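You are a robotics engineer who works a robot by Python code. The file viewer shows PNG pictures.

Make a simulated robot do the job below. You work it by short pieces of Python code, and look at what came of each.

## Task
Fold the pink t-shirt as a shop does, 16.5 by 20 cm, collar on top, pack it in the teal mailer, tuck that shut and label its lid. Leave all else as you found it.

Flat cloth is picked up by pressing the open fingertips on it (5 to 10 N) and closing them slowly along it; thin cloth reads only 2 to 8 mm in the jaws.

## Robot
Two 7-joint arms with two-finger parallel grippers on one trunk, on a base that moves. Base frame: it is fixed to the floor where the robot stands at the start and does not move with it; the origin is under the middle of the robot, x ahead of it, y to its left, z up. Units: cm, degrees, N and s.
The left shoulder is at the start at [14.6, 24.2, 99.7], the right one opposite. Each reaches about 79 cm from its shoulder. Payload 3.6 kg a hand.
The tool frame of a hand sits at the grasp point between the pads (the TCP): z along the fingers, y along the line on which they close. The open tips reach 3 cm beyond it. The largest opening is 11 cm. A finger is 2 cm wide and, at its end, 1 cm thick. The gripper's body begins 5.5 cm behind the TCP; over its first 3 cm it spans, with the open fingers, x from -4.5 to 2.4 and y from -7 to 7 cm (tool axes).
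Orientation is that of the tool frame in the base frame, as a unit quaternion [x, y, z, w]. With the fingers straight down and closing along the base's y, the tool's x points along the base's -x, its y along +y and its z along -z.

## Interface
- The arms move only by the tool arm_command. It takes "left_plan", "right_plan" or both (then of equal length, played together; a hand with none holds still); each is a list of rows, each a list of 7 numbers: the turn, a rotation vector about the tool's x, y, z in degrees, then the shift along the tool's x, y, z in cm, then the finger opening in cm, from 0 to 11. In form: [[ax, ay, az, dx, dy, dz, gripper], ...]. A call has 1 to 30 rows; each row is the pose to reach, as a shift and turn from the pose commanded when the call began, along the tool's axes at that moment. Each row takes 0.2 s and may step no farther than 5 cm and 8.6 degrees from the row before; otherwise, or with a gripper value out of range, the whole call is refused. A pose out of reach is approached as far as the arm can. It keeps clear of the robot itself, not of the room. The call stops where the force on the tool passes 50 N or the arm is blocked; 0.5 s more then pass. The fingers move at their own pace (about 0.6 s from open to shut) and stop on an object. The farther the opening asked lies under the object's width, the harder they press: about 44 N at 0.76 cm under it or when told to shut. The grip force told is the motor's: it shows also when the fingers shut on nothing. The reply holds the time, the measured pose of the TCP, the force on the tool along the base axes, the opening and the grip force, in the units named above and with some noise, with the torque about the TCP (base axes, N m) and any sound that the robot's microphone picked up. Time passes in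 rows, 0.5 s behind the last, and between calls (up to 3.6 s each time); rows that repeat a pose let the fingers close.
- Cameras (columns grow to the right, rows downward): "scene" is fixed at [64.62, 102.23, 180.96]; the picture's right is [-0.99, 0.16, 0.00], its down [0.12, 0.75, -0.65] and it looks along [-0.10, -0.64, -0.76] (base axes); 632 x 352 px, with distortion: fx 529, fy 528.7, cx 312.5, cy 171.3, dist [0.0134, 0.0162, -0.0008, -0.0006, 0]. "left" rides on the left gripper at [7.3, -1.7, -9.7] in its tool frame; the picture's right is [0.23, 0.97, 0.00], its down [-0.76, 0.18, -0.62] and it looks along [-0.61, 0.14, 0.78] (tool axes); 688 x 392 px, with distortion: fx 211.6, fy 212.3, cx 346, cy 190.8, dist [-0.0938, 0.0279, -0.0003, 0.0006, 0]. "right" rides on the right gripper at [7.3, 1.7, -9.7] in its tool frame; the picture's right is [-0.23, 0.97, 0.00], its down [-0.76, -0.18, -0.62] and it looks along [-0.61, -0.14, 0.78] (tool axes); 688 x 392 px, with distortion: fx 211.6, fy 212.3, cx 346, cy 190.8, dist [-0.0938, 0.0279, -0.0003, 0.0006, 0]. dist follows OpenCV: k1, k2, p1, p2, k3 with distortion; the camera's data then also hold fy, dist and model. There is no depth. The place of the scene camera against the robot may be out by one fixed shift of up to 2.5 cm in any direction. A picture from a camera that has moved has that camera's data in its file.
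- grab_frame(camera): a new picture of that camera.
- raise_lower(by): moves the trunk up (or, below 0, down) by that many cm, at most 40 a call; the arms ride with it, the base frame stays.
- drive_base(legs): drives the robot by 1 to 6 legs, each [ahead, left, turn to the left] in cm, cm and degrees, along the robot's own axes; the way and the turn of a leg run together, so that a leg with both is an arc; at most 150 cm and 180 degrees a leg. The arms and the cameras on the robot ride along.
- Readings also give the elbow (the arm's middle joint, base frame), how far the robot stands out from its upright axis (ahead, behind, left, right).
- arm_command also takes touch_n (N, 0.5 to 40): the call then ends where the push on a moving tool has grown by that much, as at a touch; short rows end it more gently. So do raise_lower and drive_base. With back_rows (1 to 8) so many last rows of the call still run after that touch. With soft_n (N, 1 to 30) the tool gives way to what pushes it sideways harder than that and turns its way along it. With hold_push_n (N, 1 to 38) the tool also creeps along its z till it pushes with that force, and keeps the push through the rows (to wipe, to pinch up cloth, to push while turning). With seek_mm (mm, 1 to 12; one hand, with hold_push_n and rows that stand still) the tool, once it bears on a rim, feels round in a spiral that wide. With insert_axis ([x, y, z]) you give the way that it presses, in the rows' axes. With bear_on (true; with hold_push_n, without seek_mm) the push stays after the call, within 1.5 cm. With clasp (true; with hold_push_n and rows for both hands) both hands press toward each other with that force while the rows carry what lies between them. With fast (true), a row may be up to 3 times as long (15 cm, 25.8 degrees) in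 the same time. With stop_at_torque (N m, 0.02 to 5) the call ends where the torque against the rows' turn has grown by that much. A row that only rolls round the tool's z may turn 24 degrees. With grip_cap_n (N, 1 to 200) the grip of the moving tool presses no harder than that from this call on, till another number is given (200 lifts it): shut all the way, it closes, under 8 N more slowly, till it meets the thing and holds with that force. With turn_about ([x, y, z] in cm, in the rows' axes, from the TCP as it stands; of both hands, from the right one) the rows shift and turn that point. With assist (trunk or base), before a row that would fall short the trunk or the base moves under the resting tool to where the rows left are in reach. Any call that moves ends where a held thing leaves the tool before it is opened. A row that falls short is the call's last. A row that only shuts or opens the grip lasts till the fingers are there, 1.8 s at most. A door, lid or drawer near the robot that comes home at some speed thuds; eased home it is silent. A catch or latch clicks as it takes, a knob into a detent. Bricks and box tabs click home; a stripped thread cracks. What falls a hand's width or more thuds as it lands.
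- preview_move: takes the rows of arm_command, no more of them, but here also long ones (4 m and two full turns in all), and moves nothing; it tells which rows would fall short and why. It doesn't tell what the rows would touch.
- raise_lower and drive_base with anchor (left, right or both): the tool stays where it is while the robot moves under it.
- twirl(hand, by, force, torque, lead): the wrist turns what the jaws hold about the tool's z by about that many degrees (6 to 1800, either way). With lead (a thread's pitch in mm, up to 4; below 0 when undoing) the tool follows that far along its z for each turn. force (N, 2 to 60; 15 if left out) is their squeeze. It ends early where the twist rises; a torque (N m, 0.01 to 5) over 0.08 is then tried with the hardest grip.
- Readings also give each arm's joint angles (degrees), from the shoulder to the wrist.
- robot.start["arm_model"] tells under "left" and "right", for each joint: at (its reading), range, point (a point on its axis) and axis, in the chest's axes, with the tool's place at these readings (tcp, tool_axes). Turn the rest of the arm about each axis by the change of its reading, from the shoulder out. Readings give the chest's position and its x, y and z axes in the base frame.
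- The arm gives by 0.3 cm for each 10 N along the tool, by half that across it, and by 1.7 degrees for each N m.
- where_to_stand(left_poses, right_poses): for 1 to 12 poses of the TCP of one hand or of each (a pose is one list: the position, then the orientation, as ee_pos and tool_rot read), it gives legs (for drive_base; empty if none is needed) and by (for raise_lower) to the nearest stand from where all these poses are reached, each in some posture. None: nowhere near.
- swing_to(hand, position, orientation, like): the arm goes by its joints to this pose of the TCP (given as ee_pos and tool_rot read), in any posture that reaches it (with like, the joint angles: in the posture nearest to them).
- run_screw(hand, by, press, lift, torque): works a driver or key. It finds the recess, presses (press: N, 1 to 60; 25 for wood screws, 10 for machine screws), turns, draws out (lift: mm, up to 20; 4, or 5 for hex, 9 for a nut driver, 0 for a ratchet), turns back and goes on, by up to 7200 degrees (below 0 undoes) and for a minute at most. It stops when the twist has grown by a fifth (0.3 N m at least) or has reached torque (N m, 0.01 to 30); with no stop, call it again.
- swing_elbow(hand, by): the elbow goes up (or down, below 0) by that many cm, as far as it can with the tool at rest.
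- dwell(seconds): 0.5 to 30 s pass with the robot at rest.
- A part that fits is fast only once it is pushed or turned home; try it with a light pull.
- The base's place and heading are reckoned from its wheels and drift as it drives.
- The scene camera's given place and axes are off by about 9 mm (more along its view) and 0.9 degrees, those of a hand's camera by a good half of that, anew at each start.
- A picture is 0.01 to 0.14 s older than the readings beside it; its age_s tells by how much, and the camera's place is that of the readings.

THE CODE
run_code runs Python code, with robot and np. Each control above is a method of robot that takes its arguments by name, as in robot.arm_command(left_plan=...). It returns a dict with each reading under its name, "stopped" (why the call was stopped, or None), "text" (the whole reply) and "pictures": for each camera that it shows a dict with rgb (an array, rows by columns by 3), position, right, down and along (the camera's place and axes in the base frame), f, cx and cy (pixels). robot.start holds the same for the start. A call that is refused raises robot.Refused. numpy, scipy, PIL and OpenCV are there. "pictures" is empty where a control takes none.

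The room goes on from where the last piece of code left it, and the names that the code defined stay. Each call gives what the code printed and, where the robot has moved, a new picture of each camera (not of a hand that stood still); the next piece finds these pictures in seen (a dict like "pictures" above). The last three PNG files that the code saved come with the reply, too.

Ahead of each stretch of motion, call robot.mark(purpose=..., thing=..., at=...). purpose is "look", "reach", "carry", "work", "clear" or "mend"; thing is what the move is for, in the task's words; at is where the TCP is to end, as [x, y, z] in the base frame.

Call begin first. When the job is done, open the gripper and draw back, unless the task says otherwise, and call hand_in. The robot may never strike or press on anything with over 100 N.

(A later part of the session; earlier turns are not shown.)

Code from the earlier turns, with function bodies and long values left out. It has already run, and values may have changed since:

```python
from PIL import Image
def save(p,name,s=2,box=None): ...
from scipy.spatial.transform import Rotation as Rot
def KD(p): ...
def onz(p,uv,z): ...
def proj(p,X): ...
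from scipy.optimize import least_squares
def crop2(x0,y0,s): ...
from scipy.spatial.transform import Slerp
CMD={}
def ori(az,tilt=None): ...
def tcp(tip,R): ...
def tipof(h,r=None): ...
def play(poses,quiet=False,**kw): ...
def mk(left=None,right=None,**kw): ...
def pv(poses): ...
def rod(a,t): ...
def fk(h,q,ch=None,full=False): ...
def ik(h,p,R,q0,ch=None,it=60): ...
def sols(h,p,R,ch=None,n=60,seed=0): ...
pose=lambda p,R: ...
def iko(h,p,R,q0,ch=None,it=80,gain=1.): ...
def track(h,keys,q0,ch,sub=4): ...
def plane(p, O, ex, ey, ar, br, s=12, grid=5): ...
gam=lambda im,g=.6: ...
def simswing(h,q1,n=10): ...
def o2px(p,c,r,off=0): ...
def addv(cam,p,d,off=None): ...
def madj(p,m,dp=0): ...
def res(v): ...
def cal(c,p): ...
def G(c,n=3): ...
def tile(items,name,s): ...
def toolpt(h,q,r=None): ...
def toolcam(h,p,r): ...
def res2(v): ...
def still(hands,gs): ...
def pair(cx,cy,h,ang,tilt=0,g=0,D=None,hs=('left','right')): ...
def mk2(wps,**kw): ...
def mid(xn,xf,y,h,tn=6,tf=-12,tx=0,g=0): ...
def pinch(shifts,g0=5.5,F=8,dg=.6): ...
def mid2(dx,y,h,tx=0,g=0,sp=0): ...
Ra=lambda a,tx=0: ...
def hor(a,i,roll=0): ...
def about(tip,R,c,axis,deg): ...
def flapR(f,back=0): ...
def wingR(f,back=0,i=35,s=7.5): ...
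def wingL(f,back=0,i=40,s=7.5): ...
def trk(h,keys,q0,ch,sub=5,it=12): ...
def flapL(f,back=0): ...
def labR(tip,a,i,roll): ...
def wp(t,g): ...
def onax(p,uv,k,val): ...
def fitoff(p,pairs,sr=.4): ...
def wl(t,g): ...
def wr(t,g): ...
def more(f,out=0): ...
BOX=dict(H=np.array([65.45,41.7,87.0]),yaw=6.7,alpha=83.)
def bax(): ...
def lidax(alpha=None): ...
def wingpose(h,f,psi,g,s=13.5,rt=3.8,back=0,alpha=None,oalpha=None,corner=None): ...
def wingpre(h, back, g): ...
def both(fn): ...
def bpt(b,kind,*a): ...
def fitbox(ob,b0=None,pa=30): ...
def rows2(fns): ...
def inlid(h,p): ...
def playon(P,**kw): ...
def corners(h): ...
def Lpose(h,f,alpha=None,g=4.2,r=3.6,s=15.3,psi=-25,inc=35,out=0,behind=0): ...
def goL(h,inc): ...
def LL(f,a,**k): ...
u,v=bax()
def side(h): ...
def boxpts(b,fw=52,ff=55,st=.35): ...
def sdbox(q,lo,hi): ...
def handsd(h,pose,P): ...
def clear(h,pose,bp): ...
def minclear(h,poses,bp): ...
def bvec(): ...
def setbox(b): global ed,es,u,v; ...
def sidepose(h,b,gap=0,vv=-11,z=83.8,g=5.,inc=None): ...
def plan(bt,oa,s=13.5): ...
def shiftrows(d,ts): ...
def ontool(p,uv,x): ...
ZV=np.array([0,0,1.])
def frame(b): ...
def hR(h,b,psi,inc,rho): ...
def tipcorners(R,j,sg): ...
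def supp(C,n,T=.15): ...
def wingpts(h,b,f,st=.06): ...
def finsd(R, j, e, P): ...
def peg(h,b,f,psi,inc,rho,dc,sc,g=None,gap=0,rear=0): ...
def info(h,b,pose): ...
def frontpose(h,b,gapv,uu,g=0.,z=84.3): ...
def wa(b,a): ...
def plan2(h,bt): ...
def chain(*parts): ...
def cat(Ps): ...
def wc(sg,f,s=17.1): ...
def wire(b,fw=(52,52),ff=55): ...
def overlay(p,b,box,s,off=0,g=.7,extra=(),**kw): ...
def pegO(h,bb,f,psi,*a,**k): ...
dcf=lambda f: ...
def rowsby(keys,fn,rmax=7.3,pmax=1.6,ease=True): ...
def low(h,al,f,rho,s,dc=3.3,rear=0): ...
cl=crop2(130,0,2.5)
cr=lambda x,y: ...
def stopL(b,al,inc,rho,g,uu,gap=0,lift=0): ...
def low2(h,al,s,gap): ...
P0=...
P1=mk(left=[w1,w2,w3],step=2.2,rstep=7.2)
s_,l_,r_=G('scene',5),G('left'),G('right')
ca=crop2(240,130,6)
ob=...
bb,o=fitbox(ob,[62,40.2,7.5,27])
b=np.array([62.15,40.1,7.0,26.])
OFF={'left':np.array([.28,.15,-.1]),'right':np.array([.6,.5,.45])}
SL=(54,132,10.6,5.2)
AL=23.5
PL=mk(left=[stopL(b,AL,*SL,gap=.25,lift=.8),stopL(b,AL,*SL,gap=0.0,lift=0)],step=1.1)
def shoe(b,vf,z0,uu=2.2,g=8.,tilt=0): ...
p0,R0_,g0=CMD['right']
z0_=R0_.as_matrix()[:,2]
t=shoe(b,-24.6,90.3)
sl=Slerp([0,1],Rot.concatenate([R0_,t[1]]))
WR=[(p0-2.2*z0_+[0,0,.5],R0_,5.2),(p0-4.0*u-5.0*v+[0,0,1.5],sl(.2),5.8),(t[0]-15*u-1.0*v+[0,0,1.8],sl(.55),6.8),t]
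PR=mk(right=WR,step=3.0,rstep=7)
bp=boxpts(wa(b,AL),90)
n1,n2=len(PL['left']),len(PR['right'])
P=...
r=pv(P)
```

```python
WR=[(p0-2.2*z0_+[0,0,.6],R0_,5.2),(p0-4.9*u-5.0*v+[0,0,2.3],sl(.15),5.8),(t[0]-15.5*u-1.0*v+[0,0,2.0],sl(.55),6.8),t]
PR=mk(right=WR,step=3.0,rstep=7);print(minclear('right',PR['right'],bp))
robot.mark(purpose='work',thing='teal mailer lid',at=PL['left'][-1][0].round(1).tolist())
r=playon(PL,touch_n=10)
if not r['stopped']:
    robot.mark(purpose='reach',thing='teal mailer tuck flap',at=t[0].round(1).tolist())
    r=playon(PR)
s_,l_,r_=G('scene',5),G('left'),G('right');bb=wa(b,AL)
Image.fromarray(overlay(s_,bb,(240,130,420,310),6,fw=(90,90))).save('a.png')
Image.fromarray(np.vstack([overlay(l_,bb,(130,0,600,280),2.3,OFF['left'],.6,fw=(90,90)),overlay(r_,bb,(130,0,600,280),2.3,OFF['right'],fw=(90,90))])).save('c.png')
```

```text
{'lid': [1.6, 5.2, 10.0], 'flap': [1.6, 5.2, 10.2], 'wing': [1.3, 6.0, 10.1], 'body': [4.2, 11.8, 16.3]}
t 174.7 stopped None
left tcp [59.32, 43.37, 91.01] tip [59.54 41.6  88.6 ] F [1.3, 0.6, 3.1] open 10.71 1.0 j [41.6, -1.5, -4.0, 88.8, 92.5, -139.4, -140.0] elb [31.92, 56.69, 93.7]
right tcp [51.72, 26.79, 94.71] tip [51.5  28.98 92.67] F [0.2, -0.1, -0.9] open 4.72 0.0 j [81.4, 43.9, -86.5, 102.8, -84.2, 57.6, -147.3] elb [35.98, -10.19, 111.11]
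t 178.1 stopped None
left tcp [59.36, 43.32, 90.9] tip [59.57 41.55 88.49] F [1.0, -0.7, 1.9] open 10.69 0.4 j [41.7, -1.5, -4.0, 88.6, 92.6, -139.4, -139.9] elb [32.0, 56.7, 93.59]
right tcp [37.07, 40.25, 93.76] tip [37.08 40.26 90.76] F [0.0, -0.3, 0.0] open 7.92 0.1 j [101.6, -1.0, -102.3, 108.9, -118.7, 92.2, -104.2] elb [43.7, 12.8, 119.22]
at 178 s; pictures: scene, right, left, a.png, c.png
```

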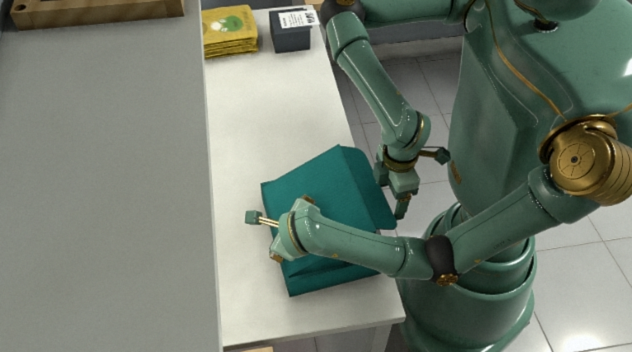

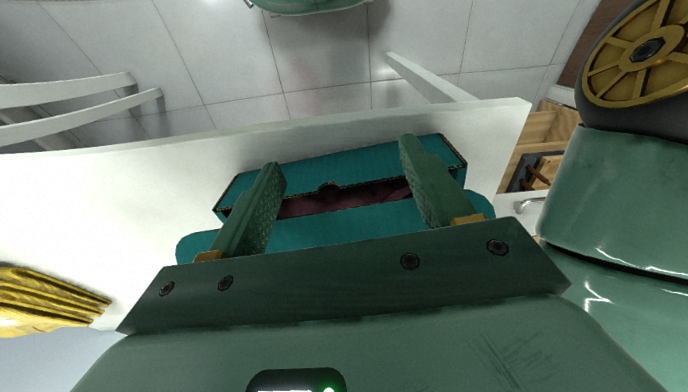

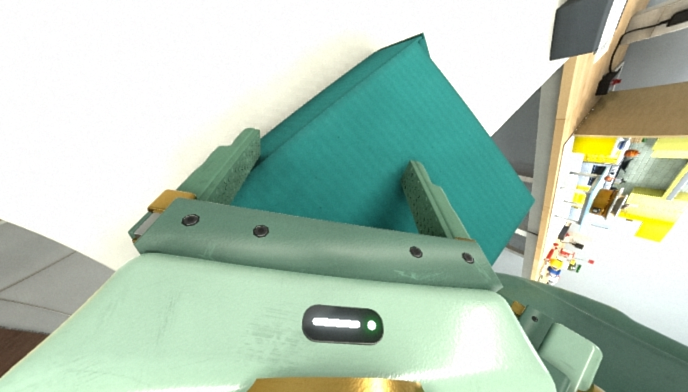

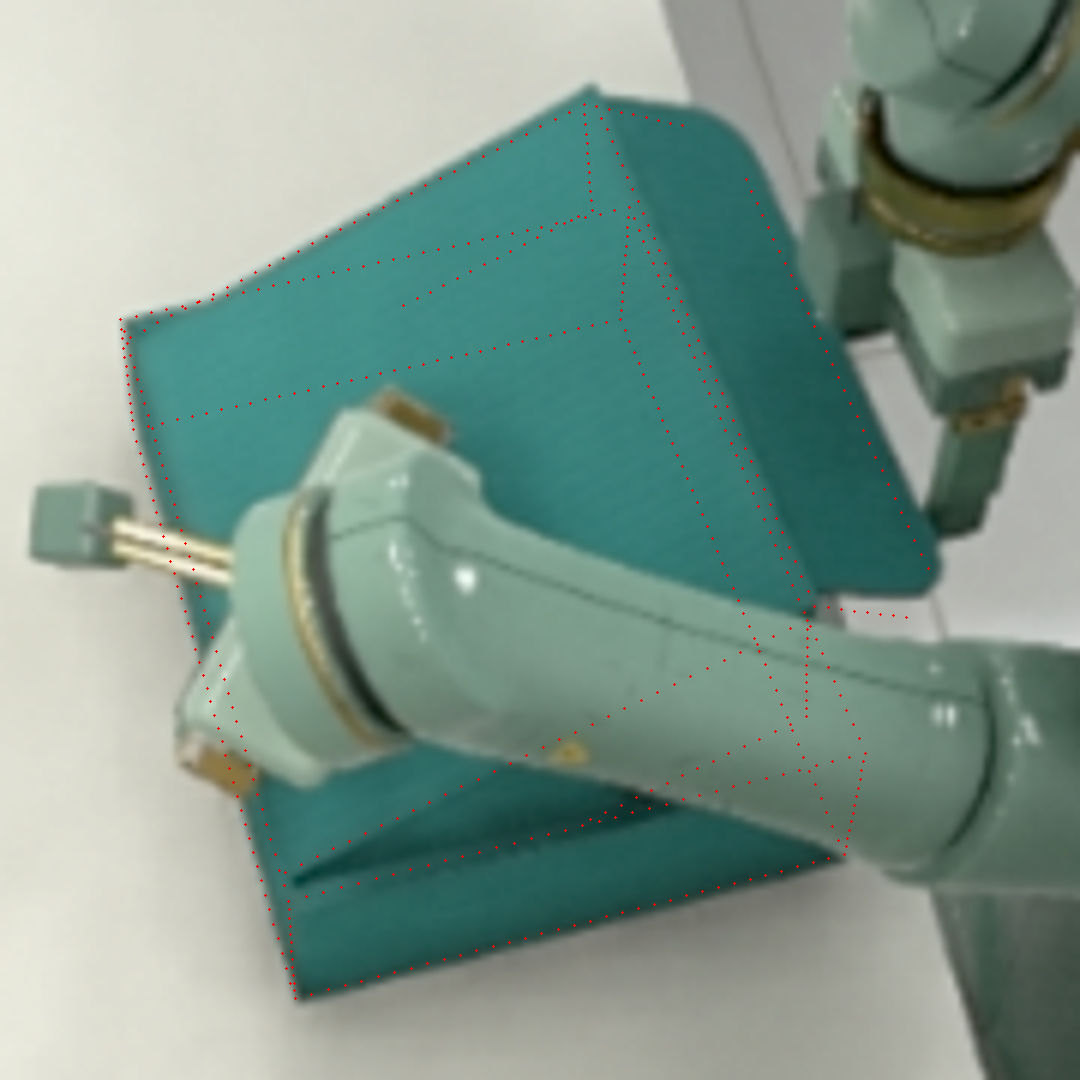

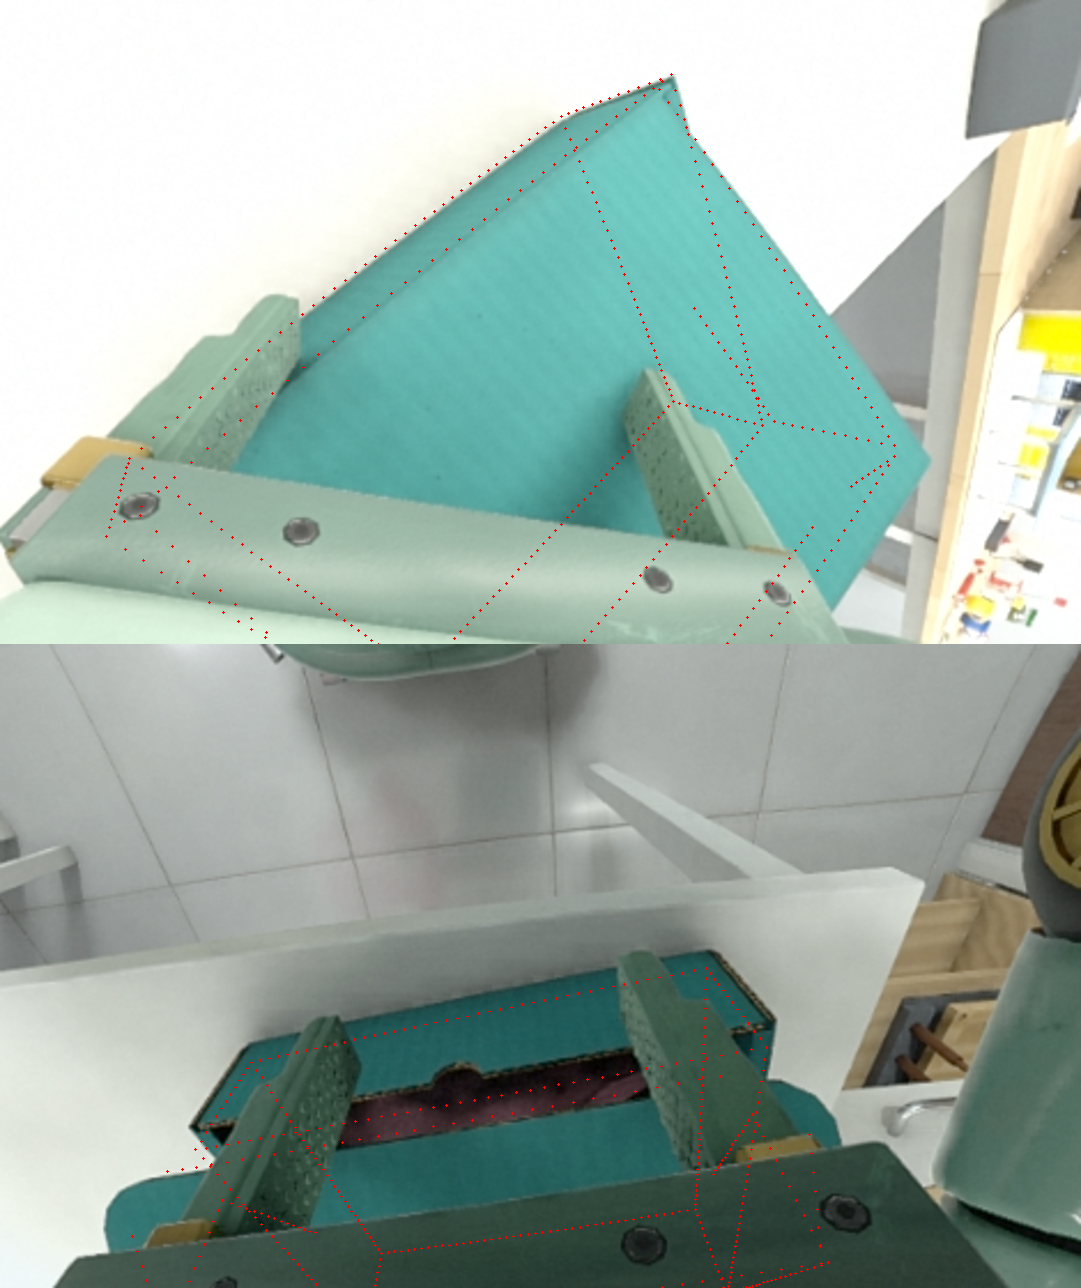

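```python
r_=G('right',8)
save(np.vstack([np.hstack([gam(r_['rgb'],.55)[160:260,170:290],gam(r_['rgb'],.55)[125:225,390:510]]),gam(r_['rgb'],.55)[165:225,220:460]]),'b.png',7)
```

```text
at 178 s; pictures: b.png
```

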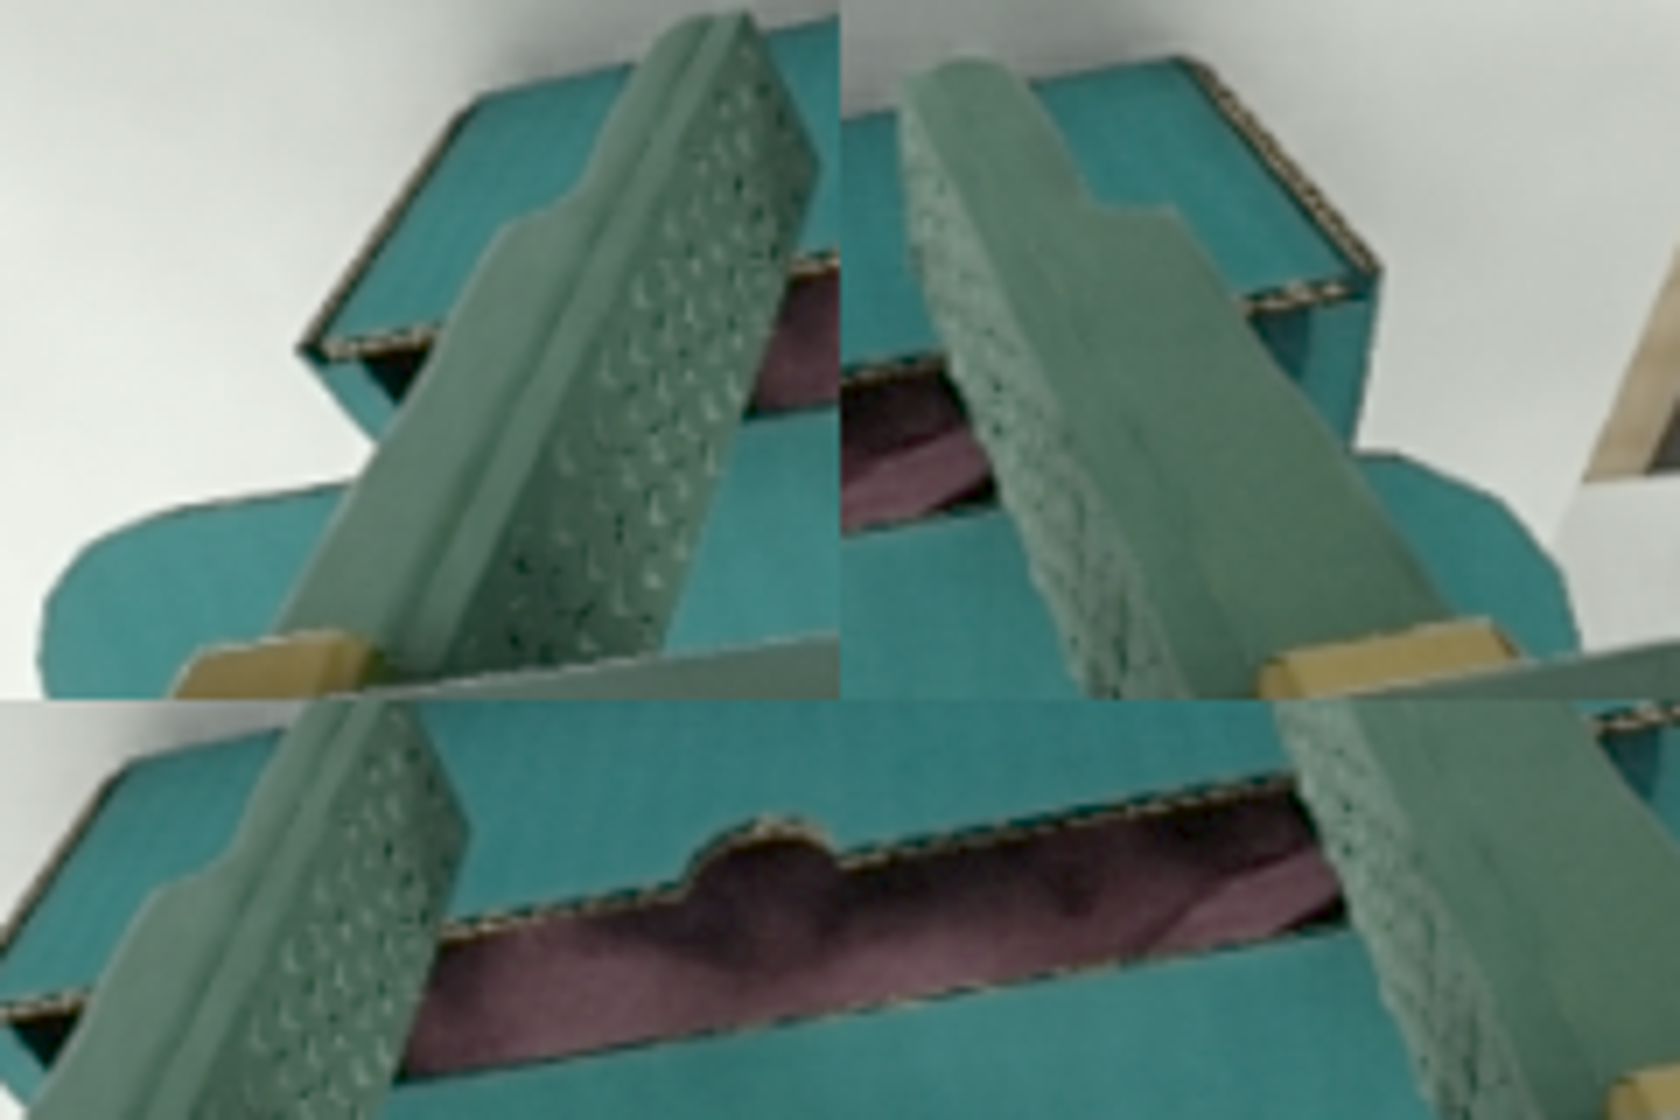

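```python
k1=crop2(170,160,7);k2=lambda x,y:crop2(390,125,7)(x-840,y);k3=lambda x,y:crop2(220,165,7)(x,y-700)
obs=[((-12.65,6.95),k1(297,349)),((-12.65,0.1),k1(476,98)),((12.65,6.95),k2(1383,270)),((12.65,0.1),k2(1190,58))]
def ff(x):
    y=np.radians(x[3]);uu=np.array([-np.sin(y),np.cos(y),0]);return np.concatenate([proj(r_,x[:3]+a*uu+z*ZV)[0]-uv for (a,z),uv in obs])
o_=least_squares(ff,[42.8,38,80.4,7]);print(o_.x.round(2),o_.fun.round(1))
Fb=o_.x[:3];print('model told',(bpt(b,'b',-20.1,0,79.95)+OFF['right']).round(2))
rim=Fb[2]+6.95;yv=np.radians(o_.x[3]);vv=np.array([np.cos(yv),np.sin(yv),0])
for q in((560,910),(1000,832),(1250,785)):
    X=onz(r_,k3(*q),rim);print('rim mid',X.round(2),((X-Fb)@vv).round(2))
# flap tip ray in the v-z plane
for q in((560,1055),(1250,938)):
    print([ (round(z-rim+86.9,1),round(float((onz(r_,k3(*q),z)-Fb)@vv-20.1),2)) for z in rim+np.array([4,4.5,5,5.5,6])])
print('tips',((tipof('right')-Fb)@vv-20.1+.95).round(2),(tipof('right')[2]-rim+86.9).round(2))
# scene: flap tip edge
for q in((762,180),(930,545)):
    print([(z,round(float((onz(s_,crop2(240,130,6)(*q),z)-BOX['H'])@v),2)) for z in(91,91.5,92,92.5)])
```

```text
[41.97 38.41 80.1   6.5 ] [ 0.3  0.4 -0.2 -0.6 -0.2  0.8  0.1 -0.9]
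model told [42.8  38.15 80.4 ]
rim mid [42.37 35.62 87.05] 0.07
rim mid [41.7  41.67 87.05] 0.09
rim mid [41.29 44.91 87.05] 0.06
[(np.float64(90.9), -21.07), (np.float64(91.4), -21.53), (np.float64(91.9), -21.99), (np.float64(92.4), -22.45), (np.float64(92.9), -22.91)]
[(np.float64(90.9), -21.1), (np.float64(91.4), -21.56), (np.float64(91.9), -22.02), (np.float64(92.4), -22.48), (np.float64(92.9), -22.94)]
tips -23.81 90.61
[(91, -23.77), (91.5, -23.58), (92, -23.39), (92.5, -23.2)]
[(91, -23.63), (91.5, -23.44), (92, -23.25), (92.5, -23.06)]
at 178 s; pictures: none, as the robot has not moved
```

```python
b=np.array([62.15,40.1,6.7,25.]);setbox(b)
OFF['right']=Fb+20.1*vv+[0,0,7.05]-BOX['H'];print(OFF['right'].round(2))
P={'right':[shoe(b,vf,z0) for vf,z0 in((-23.3,90.6),(-22.8,90.4),(-22.2,89.9),(-21.6,89.35),(-21.0,88.9),(-20.3,88.5),(-19.6,88.2),(-19.15,88.1),(-18.9,88.1))]}
r=pv(P)
if 'short' not in r['text']:
    robot.mark(purpose='work',thing='teal mailer tuck flap',at=P['right'][-1][0].round(1).tolist())
    r=playon(P,touch_n=18)
    s_,l_,r_=G('scene',5),G('left'),G('right',6)
    Image.fromarray(overlay(s_,b,(240,130,420,310),6,fw=(90,90),ff=103)).save('a.png')
    save(gam(r_['rgb'],.55),'b.png',4,(170,80,540,290))
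```

```text
[-0.21  0.59  0.15]
9 rows: every row is in reach
t 180.9 stopped None
left tcp [59.42, 43.39, 91.08] tip [59.63 41.6  88.68] F [3.8, 0.1, 5.7] open 10.69 0.5 j [41.8, -1.4, -3.8, 88.5, 93.1, -139.3, -139.6] elb [32.1, 56.71, 93.61]
right tcp [41.84, 41.08, 91.15] tip [41.83 41.1  88.15] F [-3.6, -0.2, -1.1] open 7.92 0.0 j [99.4, -1.7, -105.2, 97.9, -117.4, 88.8, -112.7] elb [43.69, 13.09, 117.79]
at 181 s; pictures: scene, right, a.png, b.png
```

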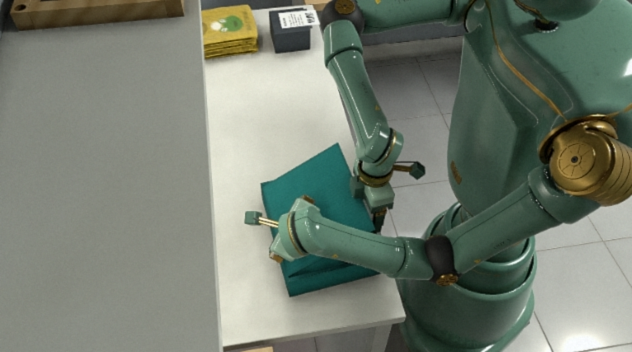

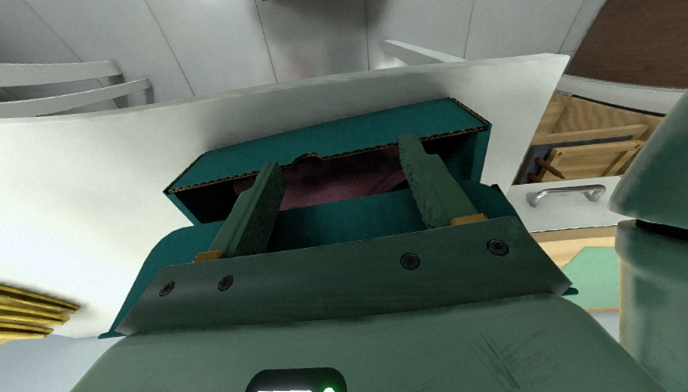

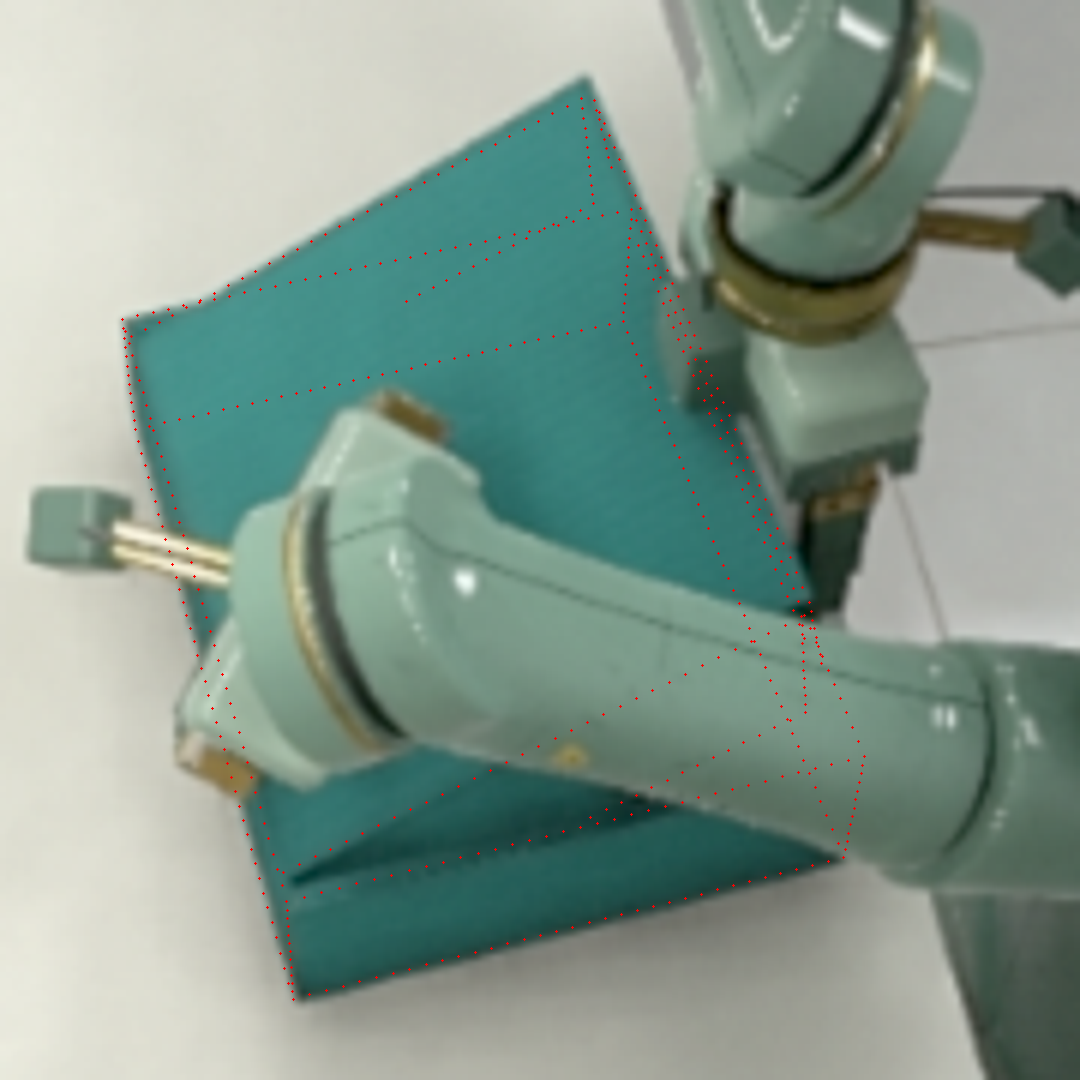

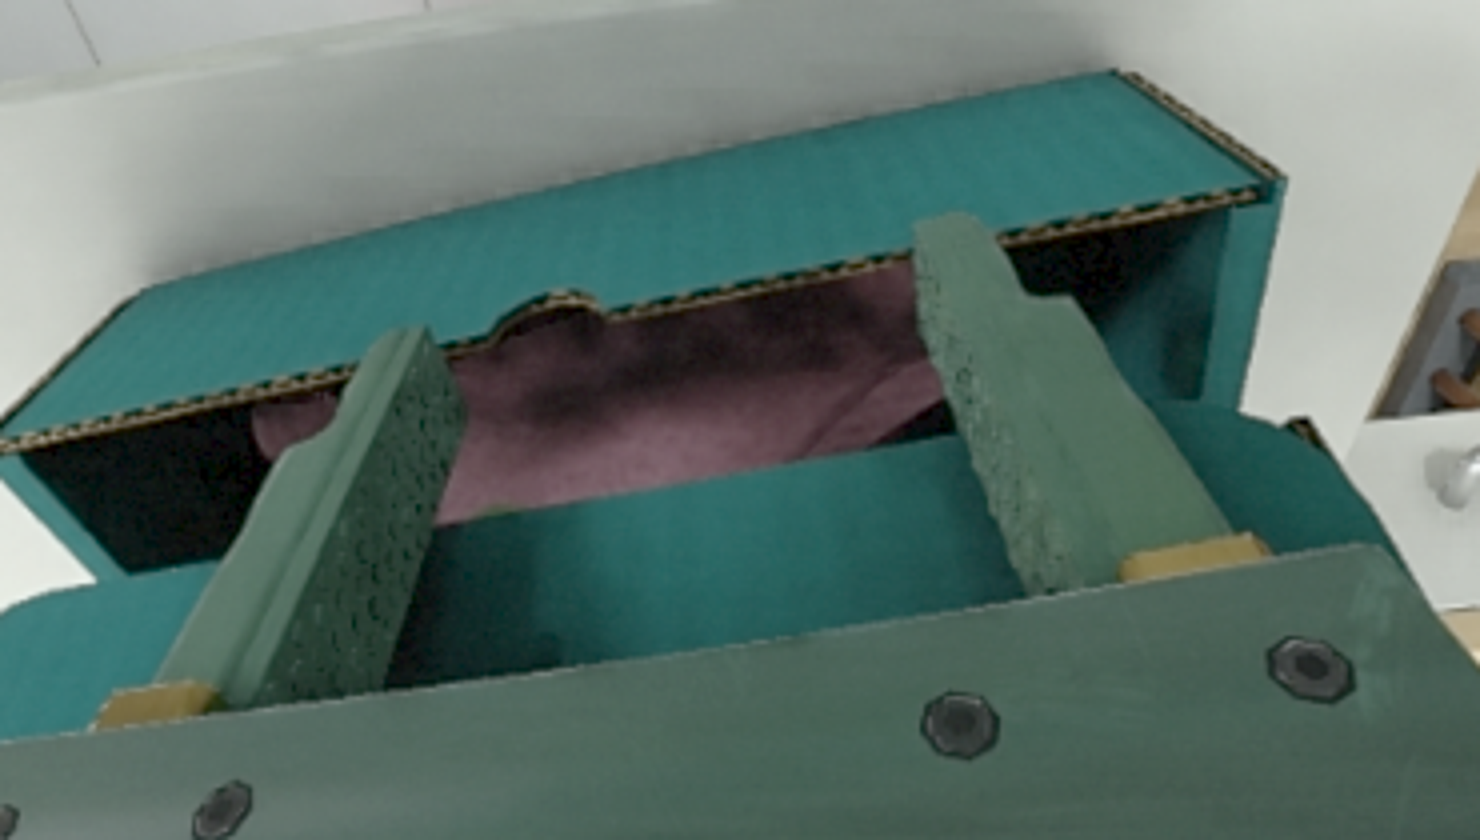

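```python
k4=crop2(170,80,4)
obs=[((-12.65,6.95),(163.5,191.5)),((-12.65,0.1),k4(140,292)),((12.65,6.95),k4(1286,178)),((12.65,0.1),k4(1125,70))]
o_=least_squares(ff,[42,38.4,80.1,6.5]);print(o_.x.round(2),o_.fun.round(1))
Fb=o_.x[:3];rim=Fb[2]+6.95;yv=np.radians(o_.x[3]);vv=np.array([np.cos(yv),np.sin(yv),0])
for q in((200,408),(750,288),(1150,212)):
    X=onz(r_,k4(*q),rim);print('rim mid',X.round(2),((X-Fb)@vv).round(2))
print('finger face',((tipof('right')-Fb)@vv+.95).round(2),'z',(tipof('right')[2]-rim).round(2))
for q in((450,523),(950,436)):
    print([ (round(z-rim,1),round(float((onz(r_,k4(*q),z)-Fb)@vv),2)) for z in rim+np.array([2,2.5,3,3.5,4])])
```

```text
[42.1  38.58 80.1   6.46] [-0.1  0.4  0.4 -0.7  0.4  0.7 -0.8 -0.9]
rim mid [43.09 31.44 87.05] 0.18
rim mid [41.78 42.23 87.05] 0.09
rim mid [41.03 48.92 87.05] 0.1
finger face 0.97 z 1.1
[(np.float64(2.0), 2.42), (np.float64(2.5), 2.0), (np.float64(3.0), 1.58), (np.float64(3.5), 1.15), (np.float64(4.0), 0.73)]
[(np.float64(2.0), 2.41), (np.float64(2.5), 1.99), (np.float64(3.0), 1.57), (np.float64(3.5), 1.14), (np.float64(4.0), 0.72)]
at 181 s; pictures: none, as the robot has not moved
```

```python
bL=np.array([62.15,40.1,7.0,25.])
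seq=[(22,0,-18.9,88.0),(19.5,0,-18.9,87.8),(17,-.05,-18.9,87.65),(14.5,-.1,-18.9,87.6),(12,-.15,-19.0,87.6),(10,-.2,-19.15,87.6),(8.5,-.2,-19.25,87.6)]
P={'left':[stopL(bL,al,*SL,gap=gp) for al,gp,_,_ in seq],'right':[shoe(b,vf,z0) for _,_,vf,z0 in seq]}
print([np.round(p[0]-CMD['left'][0],2).tolist() for p in P['left']])
robot.mark(purpose='work',thing='teal mailer tuck flap',at=P['left'][-1][0].round(1).tolist())
r=playon(P,touch_n=22)
s_,l_,r_=G('scene',5),G('left'),G('right',6)
Image.fromarray(overlay(s_,wa(b,12),(240,130,420,310),6,fw=(90,90),ff=100)).save('a.png')
save(gam(r_['rgb'],.55),'b.png',4,(140,70,540,290))
```

```text
[[0.0, -0.0, -0.22], [0.0, -0.0, -0.57], [-0.05, -0.01, -0.9], [-0.1, -0.01, -1.22], [-0.15, -0.02, -1.54], [-0.2, -0.02, -1.79], [-0.2, -0.02, -1.98]]
t 182.8 stopped None
left tcp [59.25, 43.43, 89.2] tip [59.48 41.65 86.8 ] F [4.5, 1.1, 6.3] open 10.71 1.6 j [39.9, -2.9, -2.2, 87.6, 88.3, -136.9, -145.4] elb [31.21, 55.98, 93.09]
right tcp [41.52, 41.07, 90.75] tip [41.54 41.08 87.75] F [-3.0, -0.5, 0.0] open 7.92 0.2 j [98.9, -2.0, -105.7, 98.4, -118.2, 88.4, -111.6] elb [43.69, 13.21, 117.59]
at 183 s; pictures: scene, right, left, a.png, b.png
```

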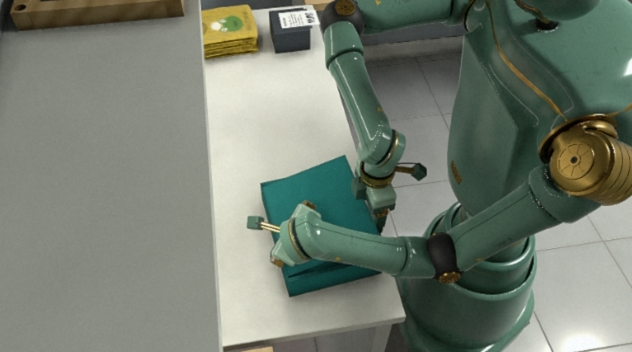

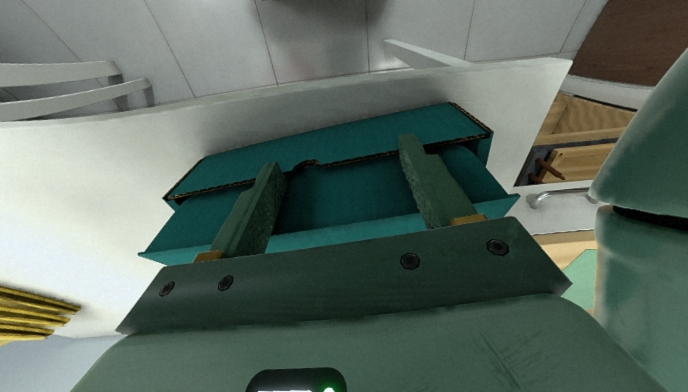

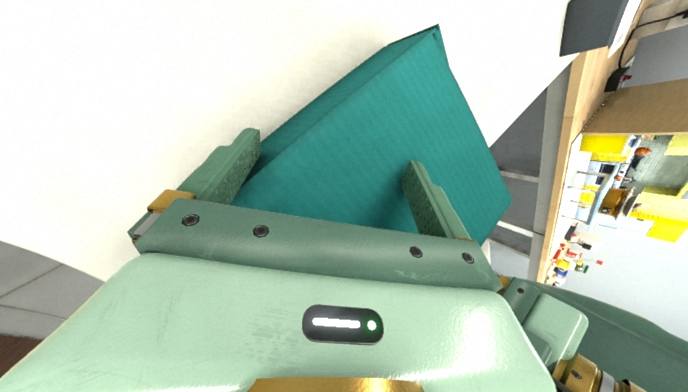

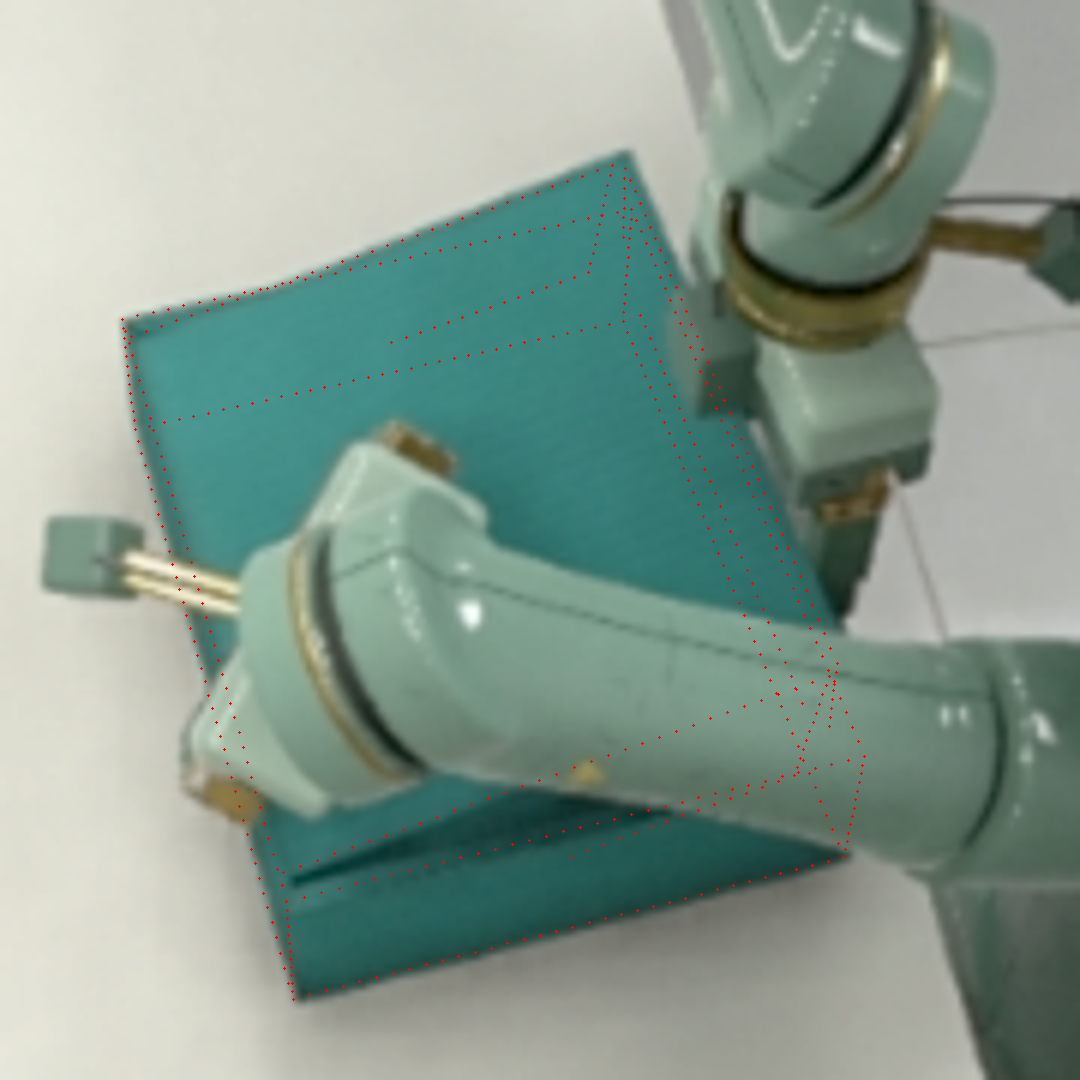

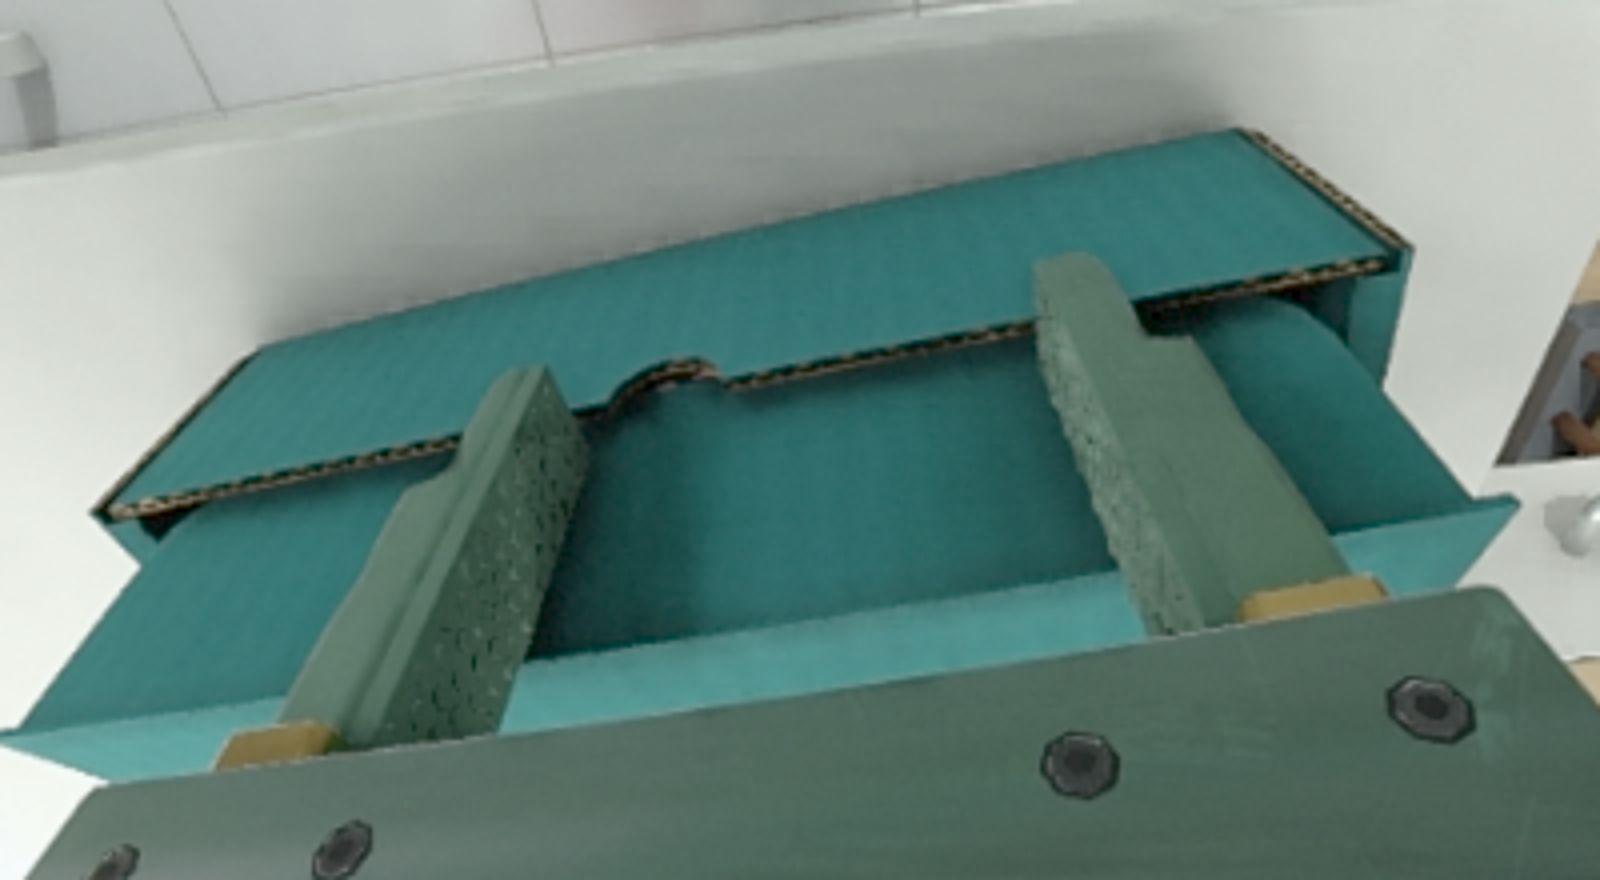

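```python
seq=[(8.5,-19.9,87.9,2.2),(7,-20.6,89.0,2.0),(5,-20.8,90.6,1.6),(3,-20.2,91.7,1.1),(2,-18.8,91.9,.6),(2,-17.6,91.4,.2),(2,-17.2,90.4,0)]
P={'left':[stopL(bL,al,*SL,gap=-.15) for al,_,_,_ in seq],'right':[shoe(b,vf,z0,uu) for _,vf,z0,uu in seq]}
robot.mark(purpose='work',thing='teal mailer lid',at=shoe(b,-17.2,87.2,0)[0].round(1).tolist())
r=playon(P)
if not r['stopped']:
    P={'right':[shoe(b,-17.2,z0,0) for z0 in(89.9,89.4,88.9,88.4,88.0,87.7,87.45,87.2,87.0,86.8,86.6,86.4)]}
    r=play(P,touch_n=9);print(r['text'][-300:])
s_,l_,r_=G('scene',5),G('left'),G('right',6)
Image.fromarray(overlay(s_,wa(b,0),(240,130,420,310),6,fw=(90,90),ff=90)).save('a.png')
save(gam(r_['rgb'],.55),'b.png',4,(140,70,540,290));save(gam(l_['rgb'],.6),'c.png',3,(150,0,580,260))
```

```text
t 184.6 stopped None
left tcp [59.13, 43.38, 88.28] tip [59.34 41.59 85.88] F [-0.4, 0.0, 6.2] open 10.73 1.9 j [39.1, -3.1, -1.9, 86.5, 86.6, -135.0, -147.8] elb [30.9, 55.9, 92.9]
right tcp [43.84, 39.07, 93.55] tip [43.86 39.08 90.55] F [-0.1, 0.0, 0.1] open 7.92 0.1 j [101.8, 2.5, -103.6, 99.2, -116.1, 90.6, -116.9] elb [43.79, 10.8, 119.4]
t 187.2 stopped None
left tcp [59.15, 43.35, 88.04] tip [59.38 41.59 85.62] F [1.1, -0.5, -1.0] open 10.69 0.2 j [38.9, -3.3, -2.1, 86.6, 85.4, -134.4, -148.2] elb [30.71, 55.82, 92.89]
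right tcp [43.88, 39.15, 89.89] tip [43.9  39.18 86.89] F [-1.5, -1.0, 8.9] open 7.92 0.1 j [98.0, 1.7, -106.5, 97.4, -118.8, 87.2, -115.4] elb [43.8, 11.21, 117.09]
f: [310.0, -60.0]
trunk travel left (down, up): [-29.8, 46.5]
robot x, y, heading: [5.25, 33.58, 0.1]
stands out: [63.0, 30.0, 30.0, 30.0]
chest position: [10.57, 33.5, 118.56]
chest axes: [[0.9889, 0.0008, -0.1485], [-0.0008, 1.0, 0.0001], [0.1485, 0.0, 0.9889]]
stops so far: 1, the hardest at 59 N
at 187 s; pictures: scene, right, left, a.png, b.png, c.png
```

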